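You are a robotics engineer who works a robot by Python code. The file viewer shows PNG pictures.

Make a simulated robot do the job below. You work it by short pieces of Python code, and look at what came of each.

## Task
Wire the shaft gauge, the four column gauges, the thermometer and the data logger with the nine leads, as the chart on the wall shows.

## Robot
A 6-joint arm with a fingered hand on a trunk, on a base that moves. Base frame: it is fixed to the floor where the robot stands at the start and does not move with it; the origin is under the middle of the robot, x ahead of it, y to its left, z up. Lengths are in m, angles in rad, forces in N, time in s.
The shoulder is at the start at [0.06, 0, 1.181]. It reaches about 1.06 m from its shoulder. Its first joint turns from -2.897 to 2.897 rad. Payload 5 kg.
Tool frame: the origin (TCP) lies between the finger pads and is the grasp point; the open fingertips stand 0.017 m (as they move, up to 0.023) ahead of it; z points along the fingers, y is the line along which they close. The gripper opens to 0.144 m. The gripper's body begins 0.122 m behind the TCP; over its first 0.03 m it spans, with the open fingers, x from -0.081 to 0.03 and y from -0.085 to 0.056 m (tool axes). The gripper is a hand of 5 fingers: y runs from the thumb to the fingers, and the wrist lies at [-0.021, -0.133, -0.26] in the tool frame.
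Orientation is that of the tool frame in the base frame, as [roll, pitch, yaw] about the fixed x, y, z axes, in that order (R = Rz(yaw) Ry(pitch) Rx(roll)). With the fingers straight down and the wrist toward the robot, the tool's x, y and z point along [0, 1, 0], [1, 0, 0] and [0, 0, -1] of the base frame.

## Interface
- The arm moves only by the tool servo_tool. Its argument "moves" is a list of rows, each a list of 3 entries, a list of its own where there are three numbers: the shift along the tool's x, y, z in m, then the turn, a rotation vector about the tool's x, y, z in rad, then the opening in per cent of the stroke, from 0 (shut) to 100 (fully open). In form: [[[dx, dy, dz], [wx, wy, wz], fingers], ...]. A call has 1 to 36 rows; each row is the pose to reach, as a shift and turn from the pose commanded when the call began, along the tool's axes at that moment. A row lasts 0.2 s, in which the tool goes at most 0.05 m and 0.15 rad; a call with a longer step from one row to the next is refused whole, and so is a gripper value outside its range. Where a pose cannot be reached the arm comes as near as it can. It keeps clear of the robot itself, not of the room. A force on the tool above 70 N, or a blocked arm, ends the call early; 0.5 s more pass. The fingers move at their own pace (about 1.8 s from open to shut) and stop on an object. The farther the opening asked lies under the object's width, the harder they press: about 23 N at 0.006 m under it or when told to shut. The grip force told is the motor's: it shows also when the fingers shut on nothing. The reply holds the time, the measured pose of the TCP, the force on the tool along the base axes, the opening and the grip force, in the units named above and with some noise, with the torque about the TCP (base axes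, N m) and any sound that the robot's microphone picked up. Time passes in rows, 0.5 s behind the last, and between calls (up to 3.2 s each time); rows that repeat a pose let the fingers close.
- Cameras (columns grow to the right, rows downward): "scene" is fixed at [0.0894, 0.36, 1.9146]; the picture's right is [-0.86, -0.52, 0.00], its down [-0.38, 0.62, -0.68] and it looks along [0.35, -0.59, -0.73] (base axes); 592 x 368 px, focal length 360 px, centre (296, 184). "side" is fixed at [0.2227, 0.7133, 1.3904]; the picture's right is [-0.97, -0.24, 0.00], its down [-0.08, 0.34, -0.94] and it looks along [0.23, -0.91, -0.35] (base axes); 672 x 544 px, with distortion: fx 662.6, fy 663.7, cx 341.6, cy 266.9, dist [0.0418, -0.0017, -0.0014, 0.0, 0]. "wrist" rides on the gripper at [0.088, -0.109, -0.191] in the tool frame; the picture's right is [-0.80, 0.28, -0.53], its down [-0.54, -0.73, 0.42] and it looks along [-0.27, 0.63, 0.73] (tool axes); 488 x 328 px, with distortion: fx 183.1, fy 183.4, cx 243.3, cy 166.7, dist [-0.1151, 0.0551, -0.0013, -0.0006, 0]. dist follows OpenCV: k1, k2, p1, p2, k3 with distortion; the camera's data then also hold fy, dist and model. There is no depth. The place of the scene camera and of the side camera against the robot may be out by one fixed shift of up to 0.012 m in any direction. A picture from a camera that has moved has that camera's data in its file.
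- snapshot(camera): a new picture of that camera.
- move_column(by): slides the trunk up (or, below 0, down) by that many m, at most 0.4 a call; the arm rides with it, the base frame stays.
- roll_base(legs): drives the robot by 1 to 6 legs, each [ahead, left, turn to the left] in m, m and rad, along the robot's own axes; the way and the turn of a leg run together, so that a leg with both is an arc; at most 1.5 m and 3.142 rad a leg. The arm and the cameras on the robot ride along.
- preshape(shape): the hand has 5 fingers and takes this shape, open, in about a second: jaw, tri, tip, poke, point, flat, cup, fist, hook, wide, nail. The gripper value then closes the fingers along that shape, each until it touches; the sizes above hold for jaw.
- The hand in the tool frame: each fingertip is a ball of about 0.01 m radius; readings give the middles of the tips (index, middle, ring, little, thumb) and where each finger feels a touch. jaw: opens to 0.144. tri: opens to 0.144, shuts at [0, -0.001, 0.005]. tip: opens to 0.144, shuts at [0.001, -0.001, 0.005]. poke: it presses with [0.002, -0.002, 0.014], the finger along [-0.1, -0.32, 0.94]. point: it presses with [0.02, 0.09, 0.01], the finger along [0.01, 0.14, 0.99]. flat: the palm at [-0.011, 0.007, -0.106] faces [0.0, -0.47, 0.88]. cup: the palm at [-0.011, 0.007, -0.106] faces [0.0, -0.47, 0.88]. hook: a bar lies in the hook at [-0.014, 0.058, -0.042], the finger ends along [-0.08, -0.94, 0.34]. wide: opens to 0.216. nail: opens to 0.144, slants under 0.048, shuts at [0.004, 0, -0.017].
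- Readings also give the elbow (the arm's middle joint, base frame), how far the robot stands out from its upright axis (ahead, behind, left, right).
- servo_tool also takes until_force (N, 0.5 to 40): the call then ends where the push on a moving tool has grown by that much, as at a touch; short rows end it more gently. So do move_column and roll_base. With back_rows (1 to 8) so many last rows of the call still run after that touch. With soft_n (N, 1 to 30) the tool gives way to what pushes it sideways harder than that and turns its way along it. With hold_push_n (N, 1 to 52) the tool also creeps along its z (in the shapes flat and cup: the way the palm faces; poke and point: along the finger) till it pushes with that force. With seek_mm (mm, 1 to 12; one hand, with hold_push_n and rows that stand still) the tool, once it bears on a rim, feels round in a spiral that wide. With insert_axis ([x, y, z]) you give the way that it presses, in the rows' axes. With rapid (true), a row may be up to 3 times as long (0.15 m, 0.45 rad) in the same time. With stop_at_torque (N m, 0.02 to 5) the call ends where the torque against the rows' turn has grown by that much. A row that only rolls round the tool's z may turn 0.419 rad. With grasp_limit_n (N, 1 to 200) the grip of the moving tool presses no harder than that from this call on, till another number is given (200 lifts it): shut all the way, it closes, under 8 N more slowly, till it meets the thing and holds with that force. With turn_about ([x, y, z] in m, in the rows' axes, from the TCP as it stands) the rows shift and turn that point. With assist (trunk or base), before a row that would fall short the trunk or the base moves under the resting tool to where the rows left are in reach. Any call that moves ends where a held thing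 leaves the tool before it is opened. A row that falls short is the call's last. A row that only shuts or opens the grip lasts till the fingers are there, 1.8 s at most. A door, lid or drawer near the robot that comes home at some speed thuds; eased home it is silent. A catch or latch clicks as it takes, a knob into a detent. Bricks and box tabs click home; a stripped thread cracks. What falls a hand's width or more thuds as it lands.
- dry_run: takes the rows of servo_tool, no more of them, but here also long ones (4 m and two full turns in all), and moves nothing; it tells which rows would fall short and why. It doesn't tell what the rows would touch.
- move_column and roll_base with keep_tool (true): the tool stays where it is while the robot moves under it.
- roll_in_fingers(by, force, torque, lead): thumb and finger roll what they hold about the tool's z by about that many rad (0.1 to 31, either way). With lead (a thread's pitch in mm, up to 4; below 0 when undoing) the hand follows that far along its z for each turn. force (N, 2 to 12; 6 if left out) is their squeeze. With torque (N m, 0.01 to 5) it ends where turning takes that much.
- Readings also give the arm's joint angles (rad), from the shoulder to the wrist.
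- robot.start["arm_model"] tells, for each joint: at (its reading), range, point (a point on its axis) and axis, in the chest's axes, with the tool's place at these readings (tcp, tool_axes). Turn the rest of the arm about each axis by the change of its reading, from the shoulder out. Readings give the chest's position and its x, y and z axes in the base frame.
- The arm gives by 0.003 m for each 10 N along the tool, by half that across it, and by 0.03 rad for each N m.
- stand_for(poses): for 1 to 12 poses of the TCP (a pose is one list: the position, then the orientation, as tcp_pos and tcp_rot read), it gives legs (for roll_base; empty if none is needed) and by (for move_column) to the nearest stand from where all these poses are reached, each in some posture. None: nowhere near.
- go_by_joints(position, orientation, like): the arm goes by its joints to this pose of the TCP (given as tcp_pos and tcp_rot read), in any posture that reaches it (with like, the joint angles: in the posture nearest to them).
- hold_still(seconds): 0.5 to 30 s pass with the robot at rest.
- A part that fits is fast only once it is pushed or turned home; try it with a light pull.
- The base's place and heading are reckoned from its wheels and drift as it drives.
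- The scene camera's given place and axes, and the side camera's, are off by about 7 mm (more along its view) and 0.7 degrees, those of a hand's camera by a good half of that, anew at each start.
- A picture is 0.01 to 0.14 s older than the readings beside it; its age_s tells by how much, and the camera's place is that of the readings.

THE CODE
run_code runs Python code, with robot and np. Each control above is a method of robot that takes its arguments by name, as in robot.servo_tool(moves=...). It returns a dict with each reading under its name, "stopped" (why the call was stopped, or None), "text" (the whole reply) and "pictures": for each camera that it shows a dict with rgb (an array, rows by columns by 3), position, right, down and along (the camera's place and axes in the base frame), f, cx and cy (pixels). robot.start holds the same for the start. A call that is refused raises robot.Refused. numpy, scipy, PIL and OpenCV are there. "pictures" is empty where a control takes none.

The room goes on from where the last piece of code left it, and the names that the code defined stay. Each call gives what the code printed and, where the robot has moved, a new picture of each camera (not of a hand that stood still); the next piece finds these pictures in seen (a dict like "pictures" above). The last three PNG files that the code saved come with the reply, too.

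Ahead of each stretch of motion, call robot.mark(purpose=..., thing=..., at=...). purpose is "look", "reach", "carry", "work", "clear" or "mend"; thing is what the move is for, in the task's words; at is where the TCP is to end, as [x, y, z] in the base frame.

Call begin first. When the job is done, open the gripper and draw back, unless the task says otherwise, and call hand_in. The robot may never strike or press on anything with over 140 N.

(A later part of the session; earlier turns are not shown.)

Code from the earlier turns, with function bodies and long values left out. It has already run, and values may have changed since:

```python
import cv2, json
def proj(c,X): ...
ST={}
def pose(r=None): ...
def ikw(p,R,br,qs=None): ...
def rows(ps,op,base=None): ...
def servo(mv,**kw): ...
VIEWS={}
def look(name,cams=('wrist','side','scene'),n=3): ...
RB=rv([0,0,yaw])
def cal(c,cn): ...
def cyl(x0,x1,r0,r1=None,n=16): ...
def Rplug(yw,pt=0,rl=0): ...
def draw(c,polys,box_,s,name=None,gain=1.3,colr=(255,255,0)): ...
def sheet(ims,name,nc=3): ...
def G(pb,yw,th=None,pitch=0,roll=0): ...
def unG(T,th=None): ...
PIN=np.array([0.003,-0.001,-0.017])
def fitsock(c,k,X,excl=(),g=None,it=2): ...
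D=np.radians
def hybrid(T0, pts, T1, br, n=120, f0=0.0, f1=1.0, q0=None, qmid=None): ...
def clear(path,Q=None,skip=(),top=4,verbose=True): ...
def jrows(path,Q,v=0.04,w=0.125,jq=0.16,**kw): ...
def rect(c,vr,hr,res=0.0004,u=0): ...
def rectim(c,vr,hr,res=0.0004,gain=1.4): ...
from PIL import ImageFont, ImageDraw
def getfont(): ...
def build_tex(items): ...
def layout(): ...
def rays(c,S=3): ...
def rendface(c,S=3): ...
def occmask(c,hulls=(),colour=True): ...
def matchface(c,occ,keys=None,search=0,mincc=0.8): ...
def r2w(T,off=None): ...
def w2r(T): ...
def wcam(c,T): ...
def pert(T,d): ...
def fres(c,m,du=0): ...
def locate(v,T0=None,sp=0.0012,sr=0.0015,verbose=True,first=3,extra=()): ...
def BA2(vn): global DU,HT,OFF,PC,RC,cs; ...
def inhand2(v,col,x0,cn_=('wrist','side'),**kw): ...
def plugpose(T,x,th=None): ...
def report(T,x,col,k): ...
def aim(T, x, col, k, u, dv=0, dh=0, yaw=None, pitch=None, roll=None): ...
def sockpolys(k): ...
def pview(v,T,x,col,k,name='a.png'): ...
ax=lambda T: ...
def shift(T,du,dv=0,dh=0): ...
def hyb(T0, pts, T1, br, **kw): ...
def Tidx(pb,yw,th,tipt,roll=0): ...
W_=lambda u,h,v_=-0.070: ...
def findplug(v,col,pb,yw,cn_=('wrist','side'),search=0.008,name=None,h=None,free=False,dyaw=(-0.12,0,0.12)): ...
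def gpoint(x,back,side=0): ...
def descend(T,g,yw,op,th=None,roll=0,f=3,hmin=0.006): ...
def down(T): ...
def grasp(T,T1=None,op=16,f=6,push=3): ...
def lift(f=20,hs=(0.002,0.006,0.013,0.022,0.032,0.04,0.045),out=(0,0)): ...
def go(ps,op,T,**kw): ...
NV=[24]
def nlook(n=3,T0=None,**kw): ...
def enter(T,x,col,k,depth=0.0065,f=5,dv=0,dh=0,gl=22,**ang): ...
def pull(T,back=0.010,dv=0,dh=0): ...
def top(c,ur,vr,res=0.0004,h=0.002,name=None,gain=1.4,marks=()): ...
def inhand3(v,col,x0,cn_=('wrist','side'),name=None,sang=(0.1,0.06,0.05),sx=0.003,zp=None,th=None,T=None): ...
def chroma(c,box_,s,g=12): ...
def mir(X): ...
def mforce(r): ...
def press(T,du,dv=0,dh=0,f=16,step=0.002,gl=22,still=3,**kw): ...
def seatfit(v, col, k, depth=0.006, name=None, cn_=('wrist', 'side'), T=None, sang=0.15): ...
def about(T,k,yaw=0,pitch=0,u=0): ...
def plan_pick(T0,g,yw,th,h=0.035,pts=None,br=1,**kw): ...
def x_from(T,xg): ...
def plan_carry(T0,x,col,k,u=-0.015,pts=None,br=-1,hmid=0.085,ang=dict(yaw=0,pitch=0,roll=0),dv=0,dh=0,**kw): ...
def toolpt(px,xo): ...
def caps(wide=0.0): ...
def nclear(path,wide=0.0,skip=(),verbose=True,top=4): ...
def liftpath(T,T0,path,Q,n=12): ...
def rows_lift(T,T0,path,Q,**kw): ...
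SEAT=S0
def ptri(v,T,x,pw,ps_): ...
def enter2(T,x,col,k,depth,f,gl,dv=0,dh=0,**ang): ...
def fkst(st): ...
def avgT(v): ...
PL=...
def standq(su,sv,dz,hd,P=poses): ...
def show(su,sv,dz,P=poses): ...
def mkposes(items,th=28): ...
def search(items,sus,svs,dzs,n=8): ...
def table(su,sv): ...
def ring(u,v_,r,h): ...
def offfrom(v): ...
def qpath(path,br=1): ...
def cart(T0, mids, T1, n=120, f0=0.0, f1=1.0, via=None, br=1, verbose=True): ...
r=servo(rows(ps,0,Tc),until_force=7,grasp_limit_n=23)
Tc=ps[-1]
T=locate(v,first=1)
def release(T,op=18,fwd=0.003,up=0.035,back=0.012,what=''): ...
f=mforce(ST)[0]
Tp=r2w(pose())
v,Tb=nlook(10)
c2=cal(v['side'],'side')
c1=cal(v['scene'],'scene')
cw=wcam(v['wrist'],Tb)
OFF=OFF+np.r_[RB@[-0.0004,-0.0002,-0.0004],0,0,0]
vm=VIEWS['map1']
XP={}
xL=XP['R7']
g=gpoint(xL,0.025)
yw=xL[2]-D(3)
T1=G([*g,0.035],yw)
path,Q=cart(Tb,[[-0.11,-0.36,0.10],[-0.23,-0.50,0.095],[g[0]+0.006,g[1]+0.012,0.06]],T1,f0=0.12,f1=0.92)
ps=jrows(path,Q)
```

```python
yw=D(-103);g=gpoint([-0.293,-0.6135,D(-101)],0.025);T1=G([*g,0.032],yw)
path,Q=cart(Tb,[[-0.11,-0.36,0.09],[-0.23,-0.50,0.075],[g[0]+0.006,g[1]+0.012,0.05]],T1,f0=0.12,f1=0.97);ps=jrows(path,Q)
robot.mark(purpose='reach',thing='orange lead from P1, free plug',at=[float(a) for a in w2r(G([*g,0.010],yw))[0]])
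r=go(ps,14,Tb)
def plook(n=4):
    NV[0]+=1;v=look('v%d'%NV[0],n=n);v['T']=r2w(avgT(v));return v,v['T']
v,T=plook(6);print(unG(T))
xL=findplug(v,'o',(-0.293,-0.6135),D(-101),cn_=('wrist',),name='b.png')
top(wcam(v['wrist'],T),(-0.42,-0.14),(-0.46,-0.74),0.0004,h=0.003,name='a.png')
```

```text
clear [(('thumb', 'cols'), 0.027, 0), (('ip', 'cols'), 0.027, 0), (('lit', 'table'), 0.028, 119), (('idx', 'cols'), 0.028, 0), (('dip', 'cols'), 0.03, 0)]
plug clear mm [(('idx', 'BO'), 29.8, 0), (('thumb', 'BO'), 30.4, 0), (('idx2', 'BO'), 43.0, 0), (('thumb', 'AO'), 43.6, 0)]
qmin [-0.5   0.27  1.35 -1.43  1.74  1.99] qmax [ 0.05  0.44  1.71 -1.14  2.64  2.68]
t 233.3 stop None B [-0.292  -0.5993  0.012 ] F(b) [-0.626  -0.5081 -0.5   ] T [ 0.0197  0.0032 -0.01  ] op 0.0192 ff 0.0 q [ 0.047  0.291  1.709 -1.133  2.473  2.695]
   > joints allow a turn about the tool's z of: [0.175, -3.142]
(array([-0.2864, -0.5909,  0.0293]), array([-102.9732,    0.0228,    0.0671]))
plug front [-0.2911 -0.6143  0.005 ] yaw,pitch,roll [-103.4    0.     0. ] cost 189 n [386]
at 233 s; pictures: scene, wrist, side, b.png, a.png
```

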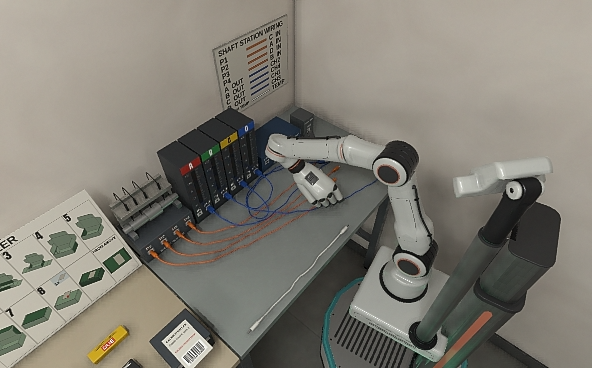

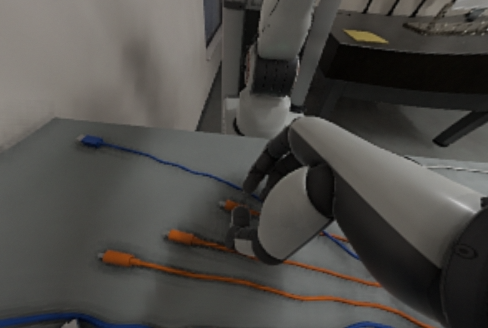

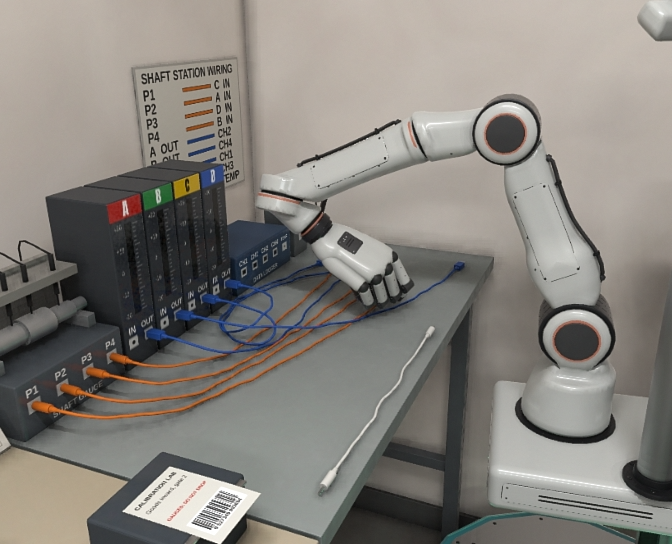

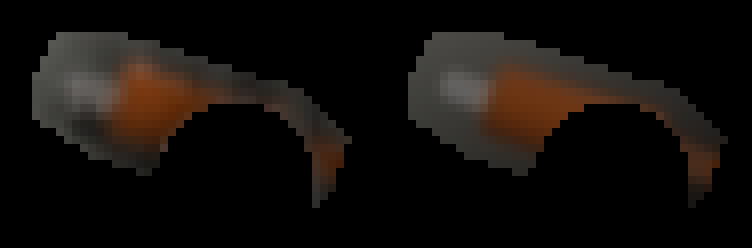

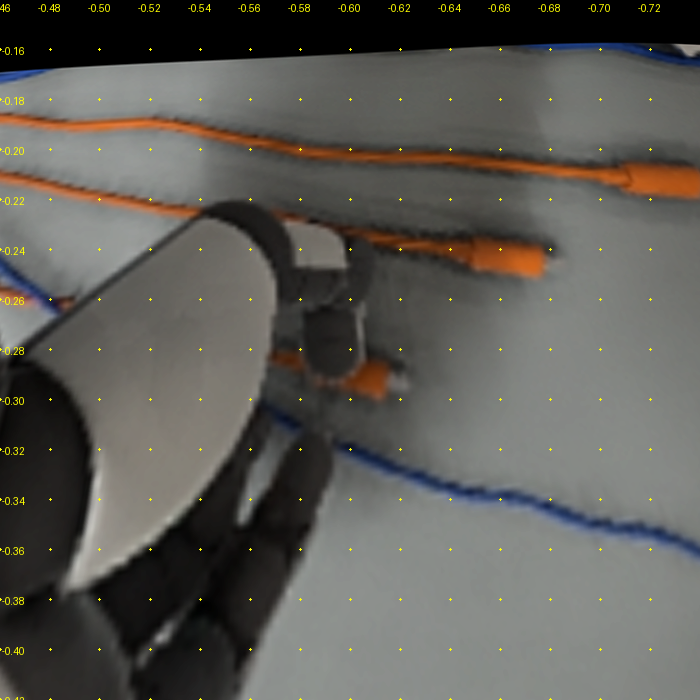

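```python
g=gpoint(xL,0.0245,0.0);yw=xL[2]-D(3.5)
r=descend(T,g,yw,13,roll=D(-1));T=r2w(pose());print(unG(T))
r=grasp(T,f=4)
v,T=plook(6);print(unG(T))
xg=findplug(v,'o',xL[:2],xL[2],cn_=('wrist',),search=0,name='b.png');x=x_from(T,xg);x[5]=0;print(x)
cw=wcam(v['wrist'],T);draw(cw,[],(195,150,295,250),8,gain=2.2,name='a.png')
```

```text
t 235.6 stop stopped in row 9: the force on the tool changed by as much as was asked; the commanded pose now lies on the row's line, as far along as the tool got B [-0.292  -0.6002 -0.0059] F(b) [-0.5744  0.4125  1.1   ] T [-0.0197 -0.0032 -0.01  ] op 0.019 ff 0.1 q [ 0.073  0.335  1.7   -1.073  2.443  2.756]
   > joints allow a turn about the tool's z of: [0.175, -5.76]
   > stopped in row 9: the force on the tool changed by as much as was asked; the commanded pose now lies on the row's line, as far along as the tool got
(array([-0.2864, -0.5905,  0.0114]), array([-106.7749,   -0.0511,   -0.9012]))
t 237.4 stop None B [-0.2918 -0.6    -0.0061] F(b) [1.3006 0.7201 3.6   ] T [ 0.0228 -0.0773 -0.01  ] op 0.0043 ff 3.8 q [ 0.072  0.335  1.7   -1.072  2.44   2.759]
   > mean force: [0.74, 0.0, 3.56]
   > touch: [[0.0025, 0.0039, -0.0127], -, -, -, [0.0005, -0.0121, -0.0111]]
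   > joints allow a turn about the tool's z of: [0.175, -5.76]
[0.0051, 0.0111, -0.0162] [0.0033, -0.0161, -0.0177]
(array([-0.2855, -0.5917,  0.0107]), array([-106.8083,   -0.1844,   -0.8045]))
plug front [-0.2893 -0.6156  0.005 ] yaw,pitch,roll [-109.4    0.     0. ] cost 336 n [445]
[ 0.024   0.0034 -0.0055 -0.0458  0.0026  0.    ]
at 237 s; pictures: scene, wrist, side, b.png, a.png
```

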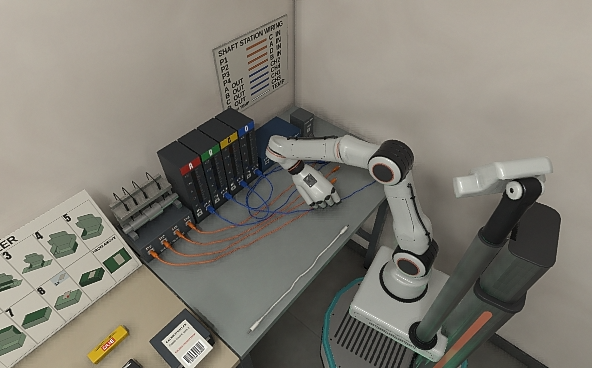

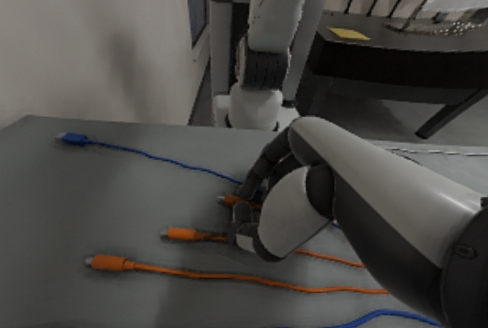

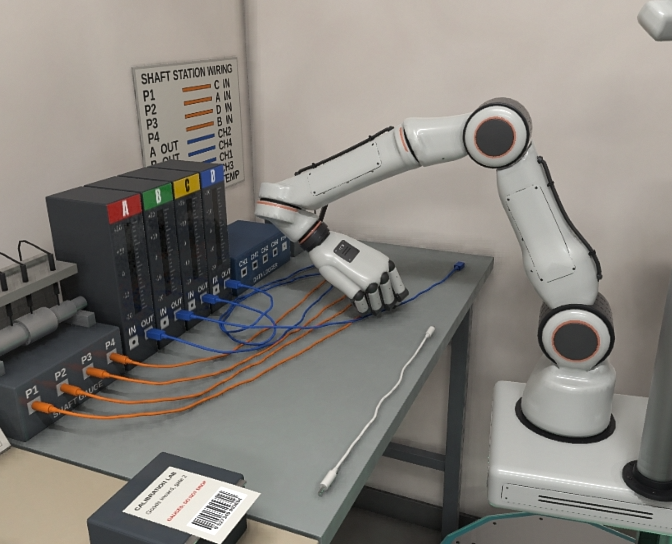

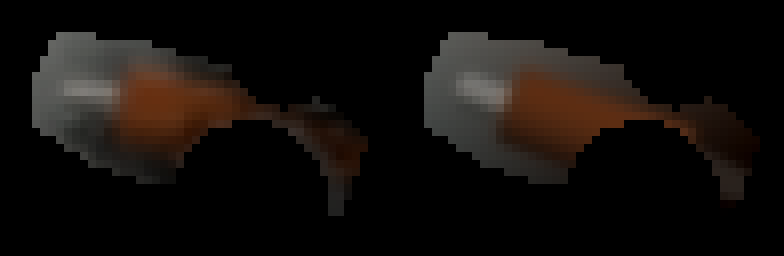

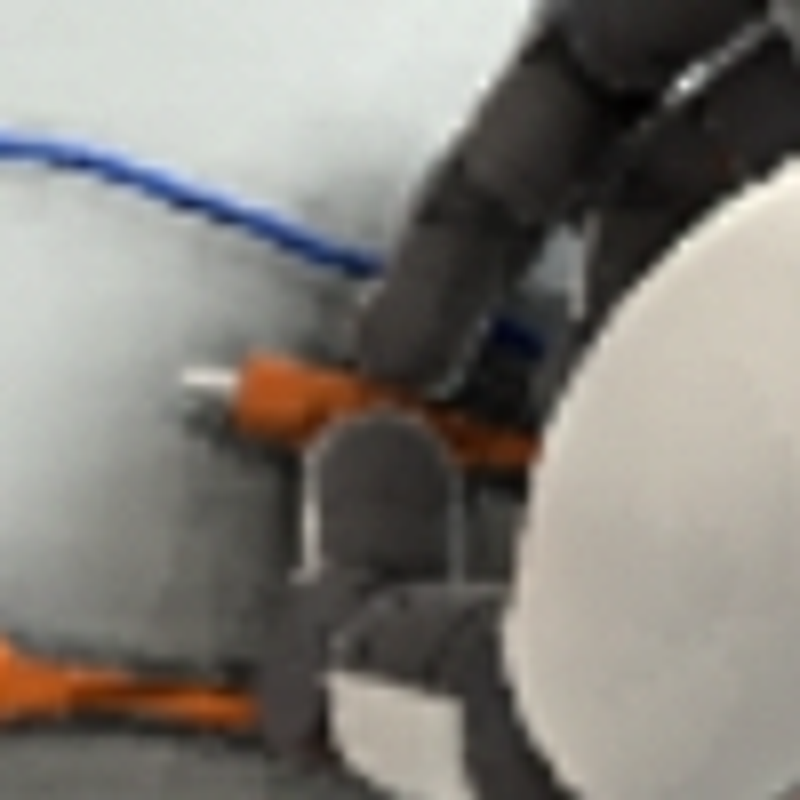

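```python
xa=np.array([0.0238,0.0005,-0.0064,D(1.5),D(1.5),0])
T0=shift(T,0,0,0.022)
T1=aim(T,xa,'o','CI',-0.012,dh=0.001,yaw=0,pitch=0,roll=1)
path,Q=cart(T0,[[-0.268,-0.565,0.062],[-0.17,-0.43,0.085],[-0.075,-0.364,0.066]],T1,f0=0.03,f1=0.85)
Te=aim(T,xa,'o','CI',0.012,yaw=0,pitch=0,roll=1);clear([Te]);nclear([Te])
robot.mark(purpose='carry',thing='orange lead from P1, plug to C IN',at=[float(a) for a in w2r(shift(T1,0.015))[0]])
r=go(rows_lift(T,T0,path,Q),0,T,grasp_limit_n=4);print(r['fingertips'][0],r['fingertips'][4])
v,T=nlook(8);print(unG(T))
x1=inhand3(v,'o',xa,name='b.png',sang=(0.1,0.06,0.04));report(T,x1,'o','CI');pview(v,T,x1,'o','CI')
```

```text
clear [(('lit', 'table'), 0.029, 0), (('cam', 'cols'), 0.03, 119), (('thumb', 'cols'), 0.034, 119), (('ip', 'cols'), 0.034, 119), (('ring', 'table'), 0.035, 0)]
plug clear mm [(('thumb', 'BO'), 2.0, 119), (('idx2', 'CO'), 2.4, 119), (('idx', 'CO'), 2.6, 119), (('mid', 'CO'), 21.6, 119)]
qmin [-0.47  0.23  1.5  -1.43  1.65  2.05] qmax [ 0.08  0.39  1.68 -1.15  2.69  2.67]
clear [(('cam', 'cols'), 0.006, 0), (('thumb', 'cols'), 0.01, 0), (('ip', 'cols'), 0.01, 0), (('idx', 'cols'), 0.011, 0)]
plug clear mm [(('thumb', 'BO'), -3.5, 0), (('idx', 'CO'), -3.1, 0), (('idx2', 'CO'), -1.9, 0), (('mid', 'CO'), 9.8, 0)]
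t 242.3 stop None B [-0.043  -0.3654  0.0328] F(b) [-1.3638  0.2829  0.1   ] T [-0.0264 -0.0246 -0.01  ] op 0.0037 ff 3.8 q [-0.426  0.4    1.489 -1.281  1.665  2.047]
   > touch: [[0.0018, 0.0028, -0.0124], -, -, -, [0.0026, -0.0068, -0.0129]]
   > joints allow a turn about the tool's z of: [1.745, -1.92]
[0.0051, 0.0111, -0.0162] [0.0023, -0.0152, -0.0165]
locate n 16 shift(b) mm [-0.1 -0.7  0. ] rot mrad [-0.9  3.  -1.1] sg [0.1 0.2 0.3 1.2 1.3 0.9] cost 8.9
(array([-0.0454, -0.3592,  0.0504]), array([-1.7904, -1.9204,  0.803 ]))
in hand mm [24.7  1.4 -6.7] [ 2.   1.4 -0. ] at pinch y,z [ 0.5 -7.3] prior [-0.1 -6.7] shift [-0.  -0.1  0.1] cost 589
tip-socket mm [-11.8   2.5  -1.1] yaw,pitch,roll [ 0.2 -0.5  0.9]
at 242 s; pictures: scene, wrist, side, b.png, a.png
```

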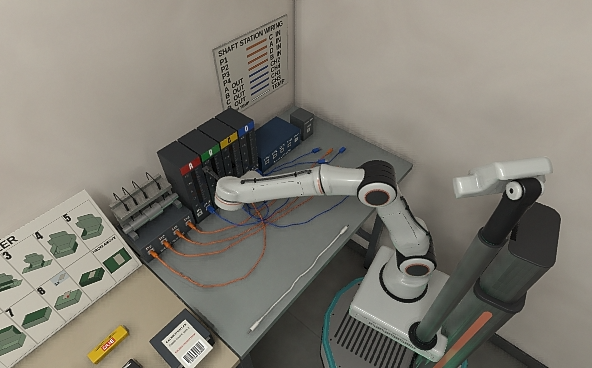

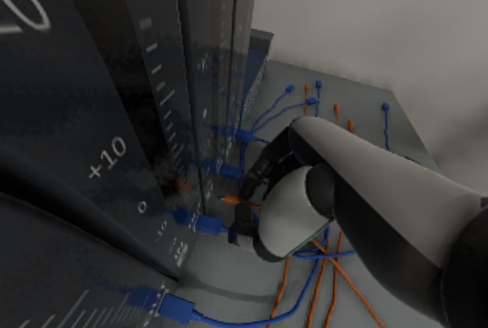

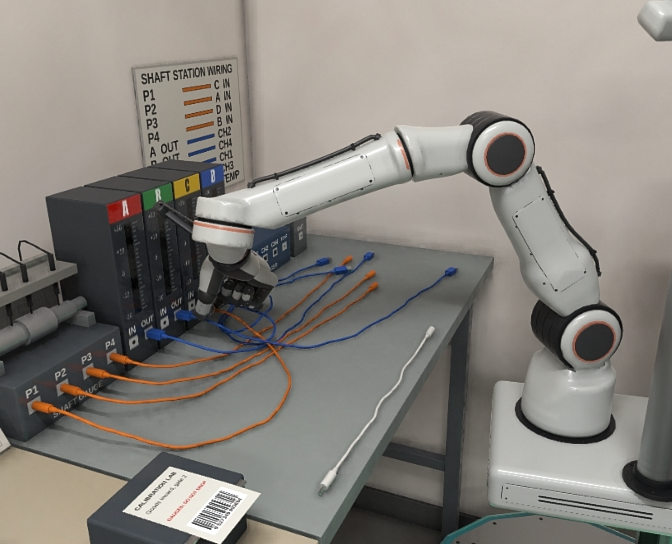

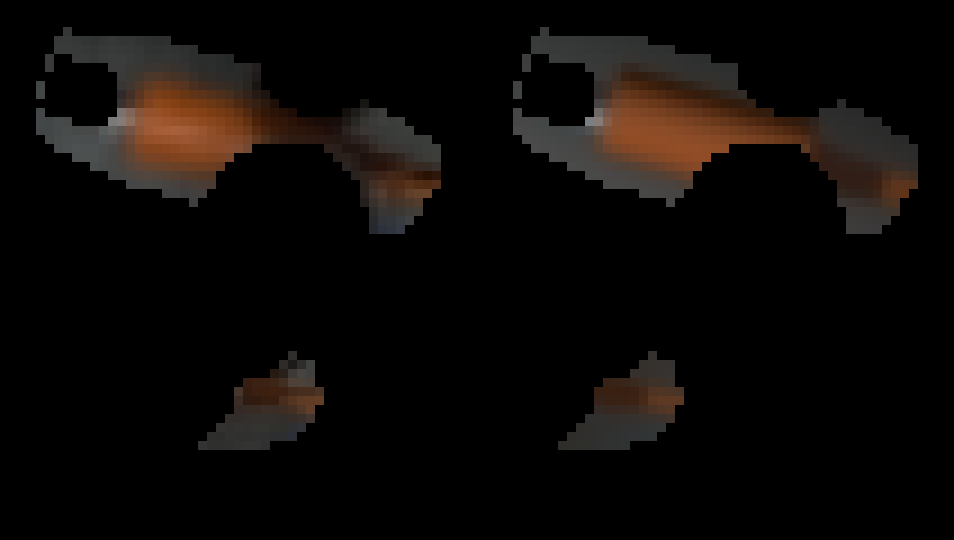

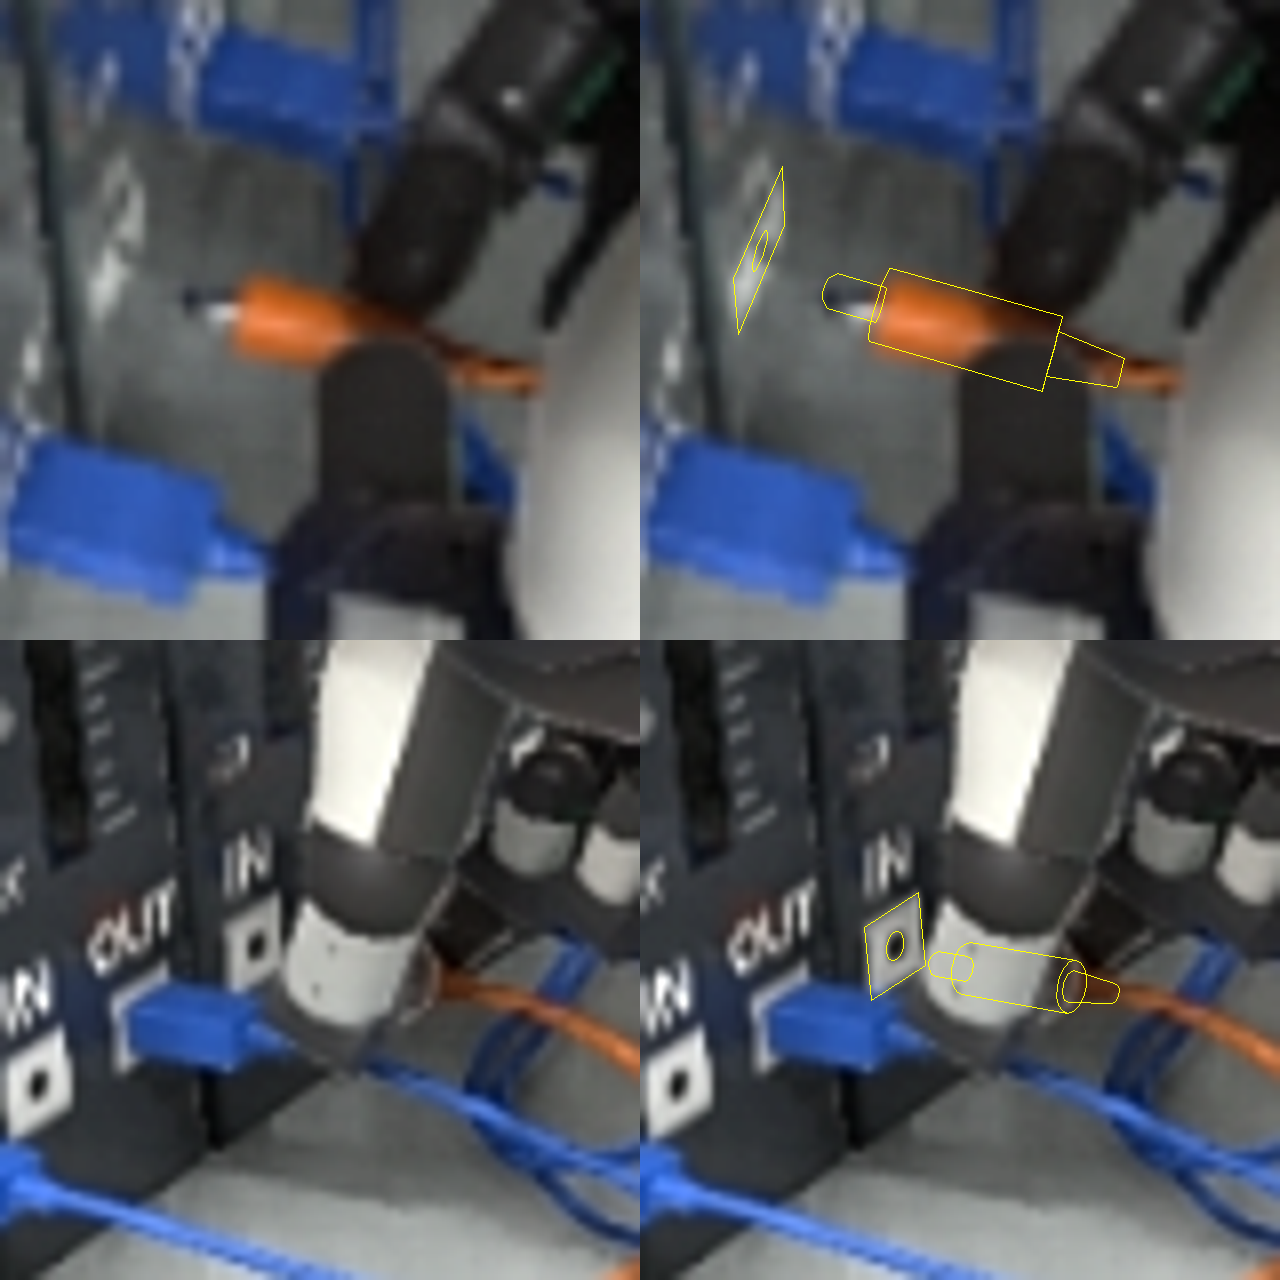

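```python
def mirview(v,T,x,name='a.png',col='o'):
    c=wcam(v['wrist'],T);c['f32']=v['wrist']['f32'];p,R=plugpose(T,x);uv=proj(c,mir(p))[0];bx=[int(uv[0]-28),int(uv[1]-18),int(uv[0]+75),int(uv[1]+30)]
    ims=[]
    for im in (chroma(c,bx,12,5 if col=='o' else -5),draw(c,[],bx,12,gain=2.2)):
        d=ImageDraw.Draw(im)
        for dp,cl in ((-6,(255,0,0)),(0,(0,255,0)),(6,(0,200,255))):
            x_=x+np.array([0,x[0]*0.52*D(dp),x[0]*D(dp),0.52*D(dp),D(dp),0]);p,R=plugpose(T,x_)
            for Y in (p+cyl(-0.014,0,0.006)@R.T,):
                for X in (Y,mir(Y)):
                    q=cv2.convexHull(((proj(c,X)-bx[:2]+0.5)*12).astype(np.float32)).reshape(-1,2);d.line([tuple(a) for a in q]+[tuple(q[0])],fill=cl)
        ims.append(im)
    sheet(ims,name,1)
x=x1+np.array([0,0.0006,0,D(1.2),0,0]);mirview(v,T,x)
```

```text
at 242 s; pictures: a.png
```

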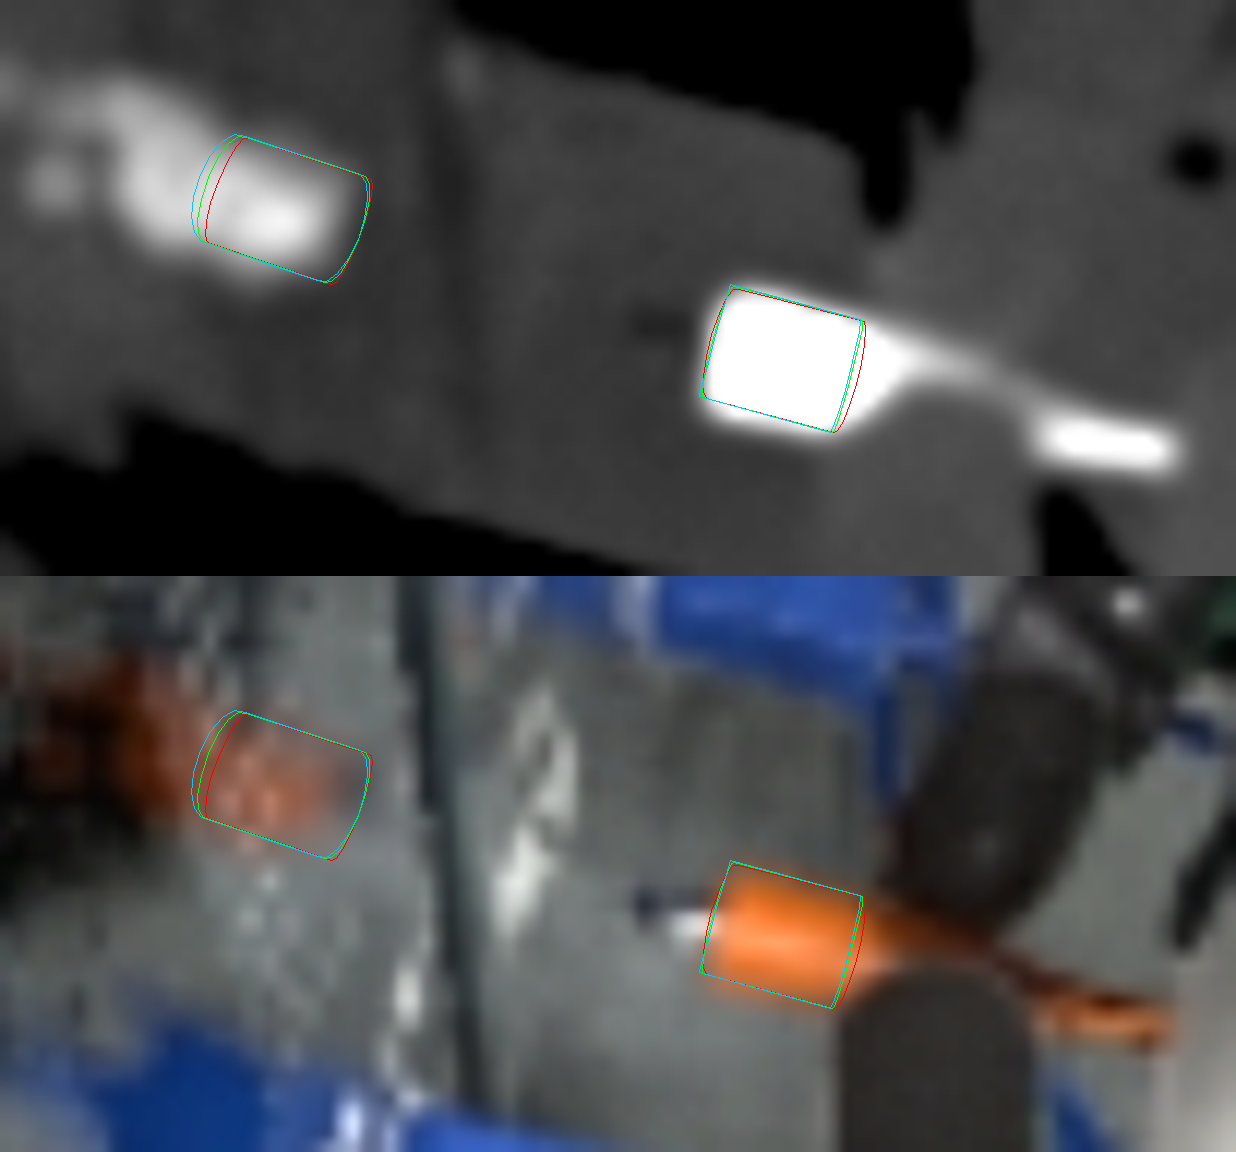

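```python
Te=aim(T,x,'o','CI',0.0022,yaw=0.5,pitch=-1.5,roll=1);clear([Te]);nclear([Te])
r,Tc=enter2(T,x,'o','CI',0.0022,3,4,yaw=0.5,pitch=-1.5,roll=1)
v=look('cic',n=6);T=locate(v,first=1);print(unG(T),unG(Tc));print(r['fingertips'][0],r['fingertips'][4])
x1=inhand3(v,'o',x,sang=(0.1,0.06,0.04));report(T,x1,'o','CI');xs=seatfit(v,'o','CI',0.002);pview(v,T,x1,'o','CI')
```

```text
clear [(('cam', 'cols'), 0.009, 0), (('ip', 'cols'), 0.019, 0), (('thumb', 'cols'), 0.02, 0), (('idx', 'cols'), 0.022, 0)]
plug clear mm [(('thumb', 'BO'), -1.2, 0), (('idx', 'CO'), -0.8, 0), (('idx2', 'CO'), 1.1, 0), (('mid', 'CO'), 14.3, 0)]
tip-socket mm [-11.8   3.3  -1.1] yaw,pitch,roll [ 1.4 -0.5  0.9]
t 243.8 stop stopped in row 4: the force on the tool changed by as much as was asked; the commanded pose now lies on the row's line, as far along as the tool got B [-0.0313 -0.3689  0.0336] F(b) [-0.9675  0.956   0.8   ] T [-0.0395 -0.0065  0.    ] op 0.0037 ff 3.6 q [-0.408  0.436  1.426 -1.279  1.691  2.002]
   > touch: [[0.0033, 0.0064, -0.0108], -, -, -, [0.0011, -0.007, -0.0135]]
   > joints allow a turn about the tool's z of: [1.745, -1.92]
   > stopped in row 4: the force on the tool changed by as much as was asked; the commanded pose now lies on the row's line, as far along as the tool got
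locate n 12 shift(b) mm [-0.2  0.1 -0.7] rot mrad [ 0.3  1.3 -3.6] sg [0.1 0.2 0.4 1.3 1.3 1.3] cost 10.1
(array([-0.0333, -0.3611,  0.0518]), array([-2.4475, -2.7667,  0.858 ])) (array([-0.0313, -0.362 ,  0.0522]), array([-2.6536, -2.9442,  0.8391]))
[0.0051, 0.0111, -0.0162] [0.0023, -0.0151, -0.0166]
in hand mm [24.6  1.7 -6.9] [ 2.7  0.9 -0. ] at pinch y,z [ 0.5 -7.3] prior [-0.1 -6.8] shift [-0.  -0.1  0.1] cost 609
tip-socket mm [ 0.1  0.7 -0.6] yaw,pitch,roll [ 0.2 -1.9  1. ]
seat depth mm -0.1 of 9.1 yaw,pitch [-0.9 -1.4] shifts [ 0.1  0.4 -0.2 -0.  -0.   0.1] cost 727
at 244 s; pictures: scene, wrist, side, a.png
```

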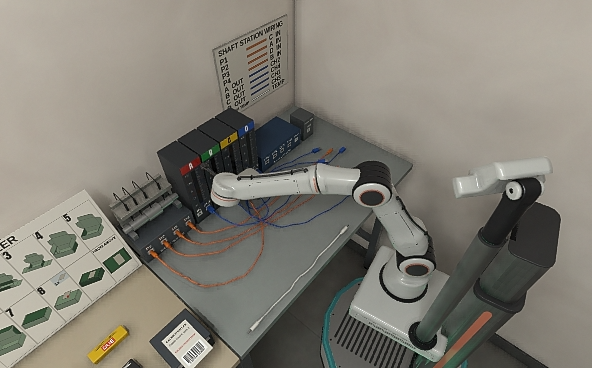

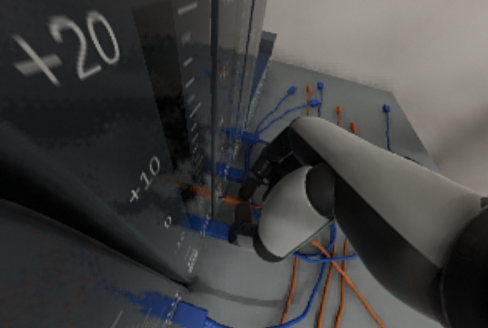

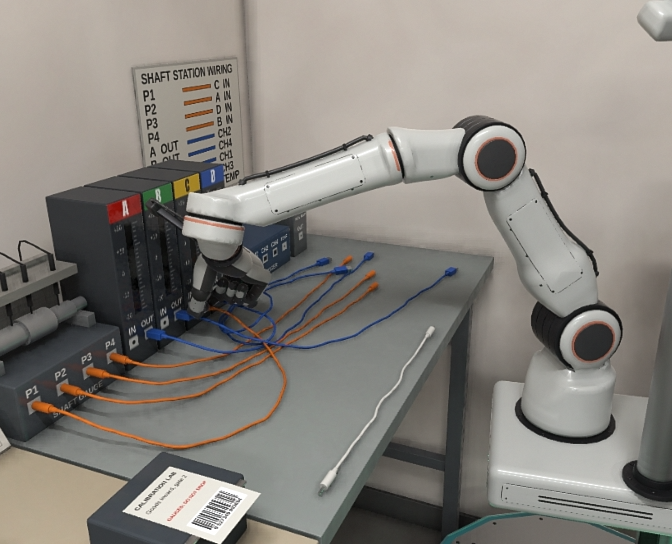

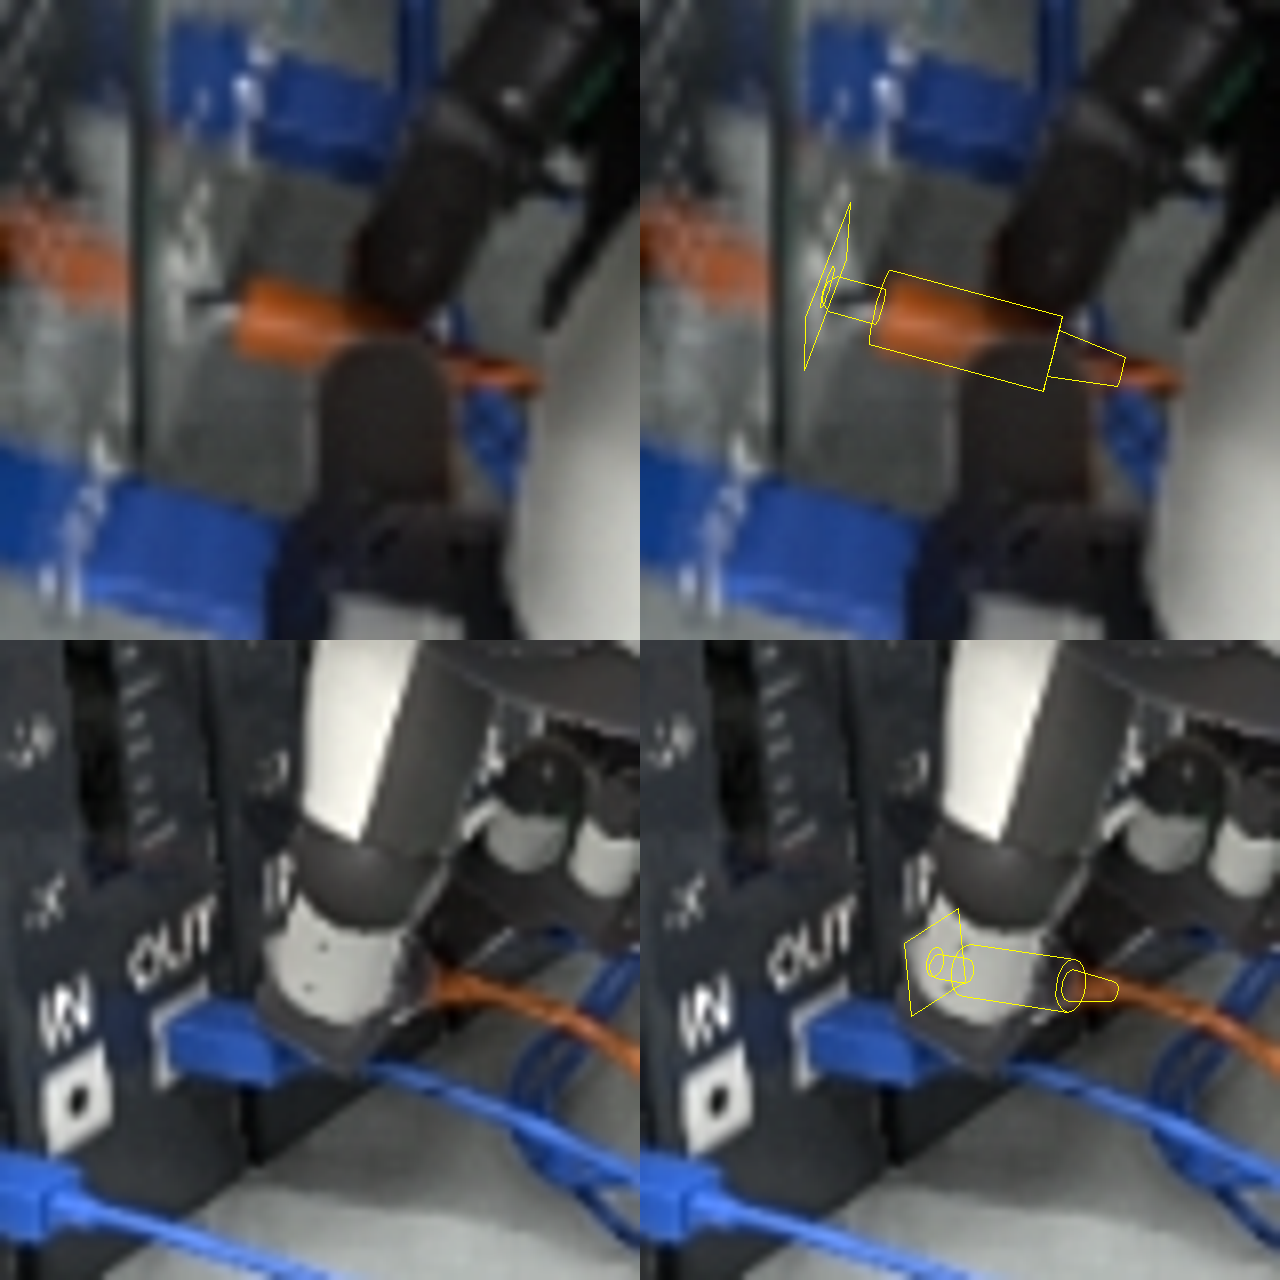

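```python
Tc=shift(T,0.0003,-0.0006,0)
ps=[shift(Tc,0.0005,-0.0007,0.0006),shift(Tc,0.0025,-0.0007,0.0006),shift(Tc,0.0025,-0.0007,0.0006),shift(Tc,0.0025,-0.0007,0.0006)]
r=servo(rows(ps,0,Tc),until_force=7,grasp_limit_n=6);Tc=ps[-1];print(mforce(r))
v=look('cid',n=6);T=locate(v,first=1);print(unG(T),unG(Tc));print(r['fingertips'][0],r['fingertips'][4])
x1=inhand3(v,'o',x1,sang=(0.1,0.06,0.04));report(T,x1,'o','CI');xs=seatfit(v,'o','CI',0.002);pview(v,T,x1,'o','CI')
```

```text
t 245.1 stop None B [-0.0279 -0.3689  0.0353] F(b) [-3.1547  0.6985  1.5   ] T [-0.051   0.0018 -0.02  ] op 0.0029 ff 6.4 q [-0.407  0.442  1.415 -1.281  1.695  1.997]
   > mean force: [-3.15, 1.07, 1.15]
   > touch: [[0.0024, 0.0099, -0.0091], -, -, -, [0.0006, -0.0085, -0.0085]]
   > joints allow a turn about the tool's z of: [1.745, -1.92]
[-3.2817  0.5459  1.15  ]
locate n 12 shift(b) mm [-0.6 -0.   0.6] rot mrad [-1.6  1.6  0.2] sg [0.1 0.2 0.4 1.8 1.3 1. ] cost 11.6
(array([-0.0311, -0.3615,  0.054 ]), array([-2.374 , -2.6905,  0.6996])) (array([-0.0305, -0.3624,  0.0524]), array([-2.4475, -2.7667,  0.858 ]))
[0.0052, 0.0106, -0.0156] [0.0023, -0.0151, -0.0166]
in hand mm [24.1  0.5 -8. ] [-0.1  2.1 -0. ] at pinch y,z [ 0.5 -8.9] prior [ 0.2 -7.3] shift [-0.1  0.  -0.1] cost 523
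tip-socket mm [ 1.6 -1.3  0.8] yaw,pitch,roll [-2.5 -0.6  0.7]
seat depth mm 1.3 of 9.1 yaw,pitch [-1.1 -1.3] shifts [ 0.  -0.2  0.1 -0.1 -0.1  0.1] cost 622
at 245 s; pictures: scene, wrist, side, a.png
```

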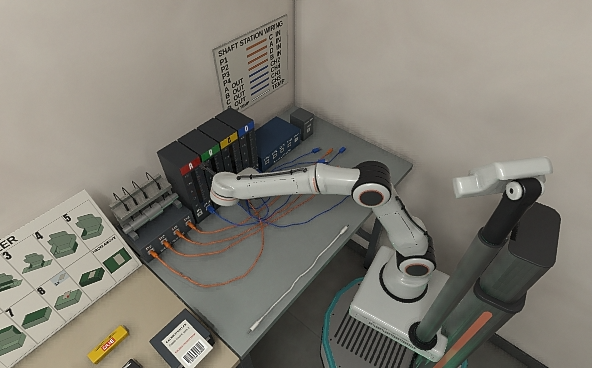

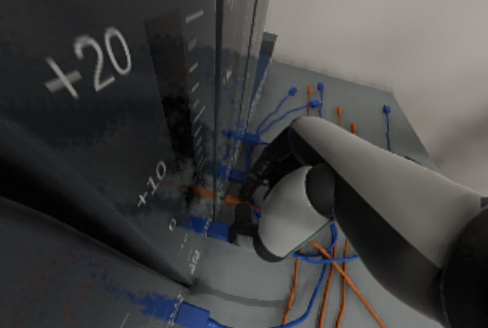

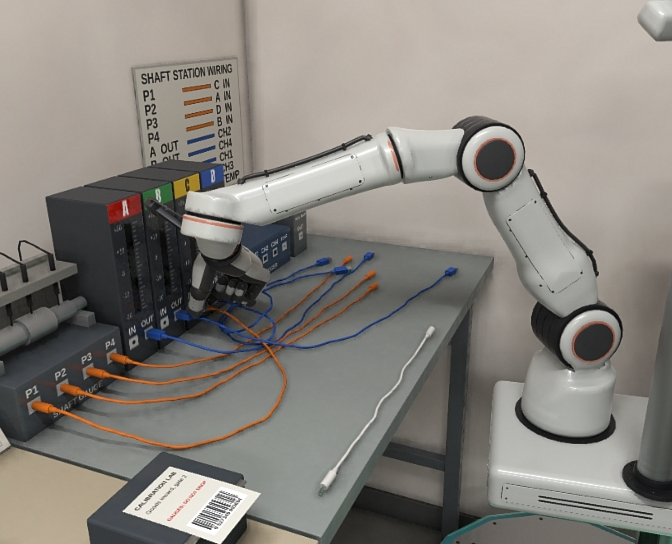

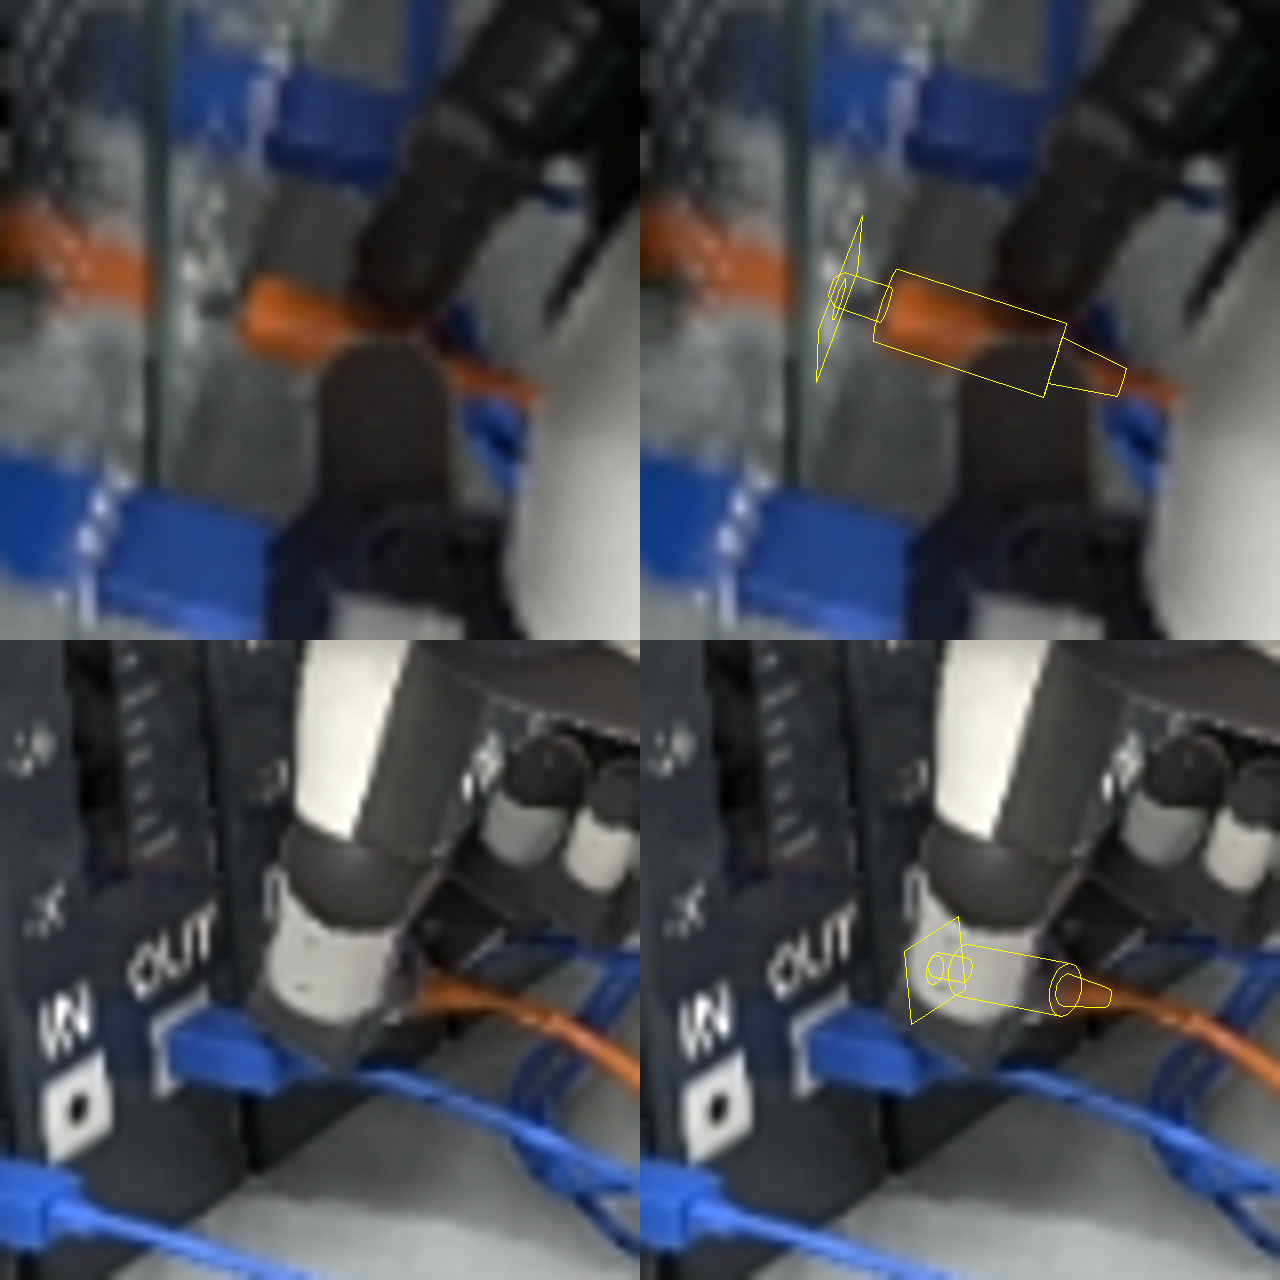

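```python
def turn(T,yaw=0,pitch=0,roll=0):
    c=T[0]+T[1]@PIN;Q=Rplug(D(yaw),D(pitch),D(roll))@RB.T;return c+Q@(T[0]-c),Q@T[1]
robot.mark(purpose='work',thing='orange lead plug in C IN',at=[float(a) for a in w2r(shift(T,0.010))[0]])
ps=[Tc,Tc]+[turn(shift(Tc,a,b*0.0003,b*0.0012),c_*1.0,c_*1.5,-0.7*b) for a,b,c_ in ((0.002,0.6,0),(0.005,1,0.3),(0.008,1,0.7),(0.011,1,1),(0.0125,1,1))]
clear([shift(turn(T,1,1.5,-0.7),0.0115,0,0.001)])
r=servo(rows(ps,0,Tc),until_force=16,grasp_limit_n=19);print('F mean(b)',mforce(r).round(1),r['fingertips'][0],r['fingertips'][4]);Tc=ps[-1]
v=look('cie',n=6);T=locate(v,first=1);print(unG(T),unG(Tc))
xs=seatfit(v,'o','CI',0.007,name='b.png');pview(v,T,x1,'o','CI')
```

```text
clear [(('cam', 'cols'), 0.006, 0), (('thumb', 'cols'), 0.009, 0), (('ip', 'cols'), 0.009, 0), (('idx', 'cols'), 0.01, 0)]
t 246.9 stop None B [-0.0184 -0.3695  0.0376] F(b) [-10.6205  -0.1211   1.1   ] T [ 0.0673 -0.0396  0.05  ] op 0.0019 ff 19.0 q [-0.403  0.45   1.408 -1.295  1.672  2.007]
   > touch: [[0.0013, 0.0043, -0.0077], -, -, -, [-0.0011, -0.011, -0.0097]]
   > joints allow a turn about the tool's z of: [1.745, -1.745]
F mean(b) [-10.6  -0.1   1.1] [0.0062, 0.0109, -0.0156] [0.0003, -0.0144, -0.0179]
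locate n 12 shift(b) mm [-1.   0.   0.4] rot mrad [-0.4  1.8 -0.3] sg [0.1 0.2 0.4 1.3 1.1 1. ] cost 9.4
(array([-0.0219, -0.3624,  0.055 ]), array([-1.6512, -1.4975,  0.3405])) (array([-0.018 , -0.3621,  0.0536]), array([-1.4788, -1.238 ,  0.2227]))
seat depth mm 4.6 of 9.1 yaw,pitch [ 0.7 -6.7] shifts [ 0.  -0.7  0.2 -0.1 -0.1  0. ] cost 772
at 247 s; pictures: scene, wrist, side, b.png, a.png
```

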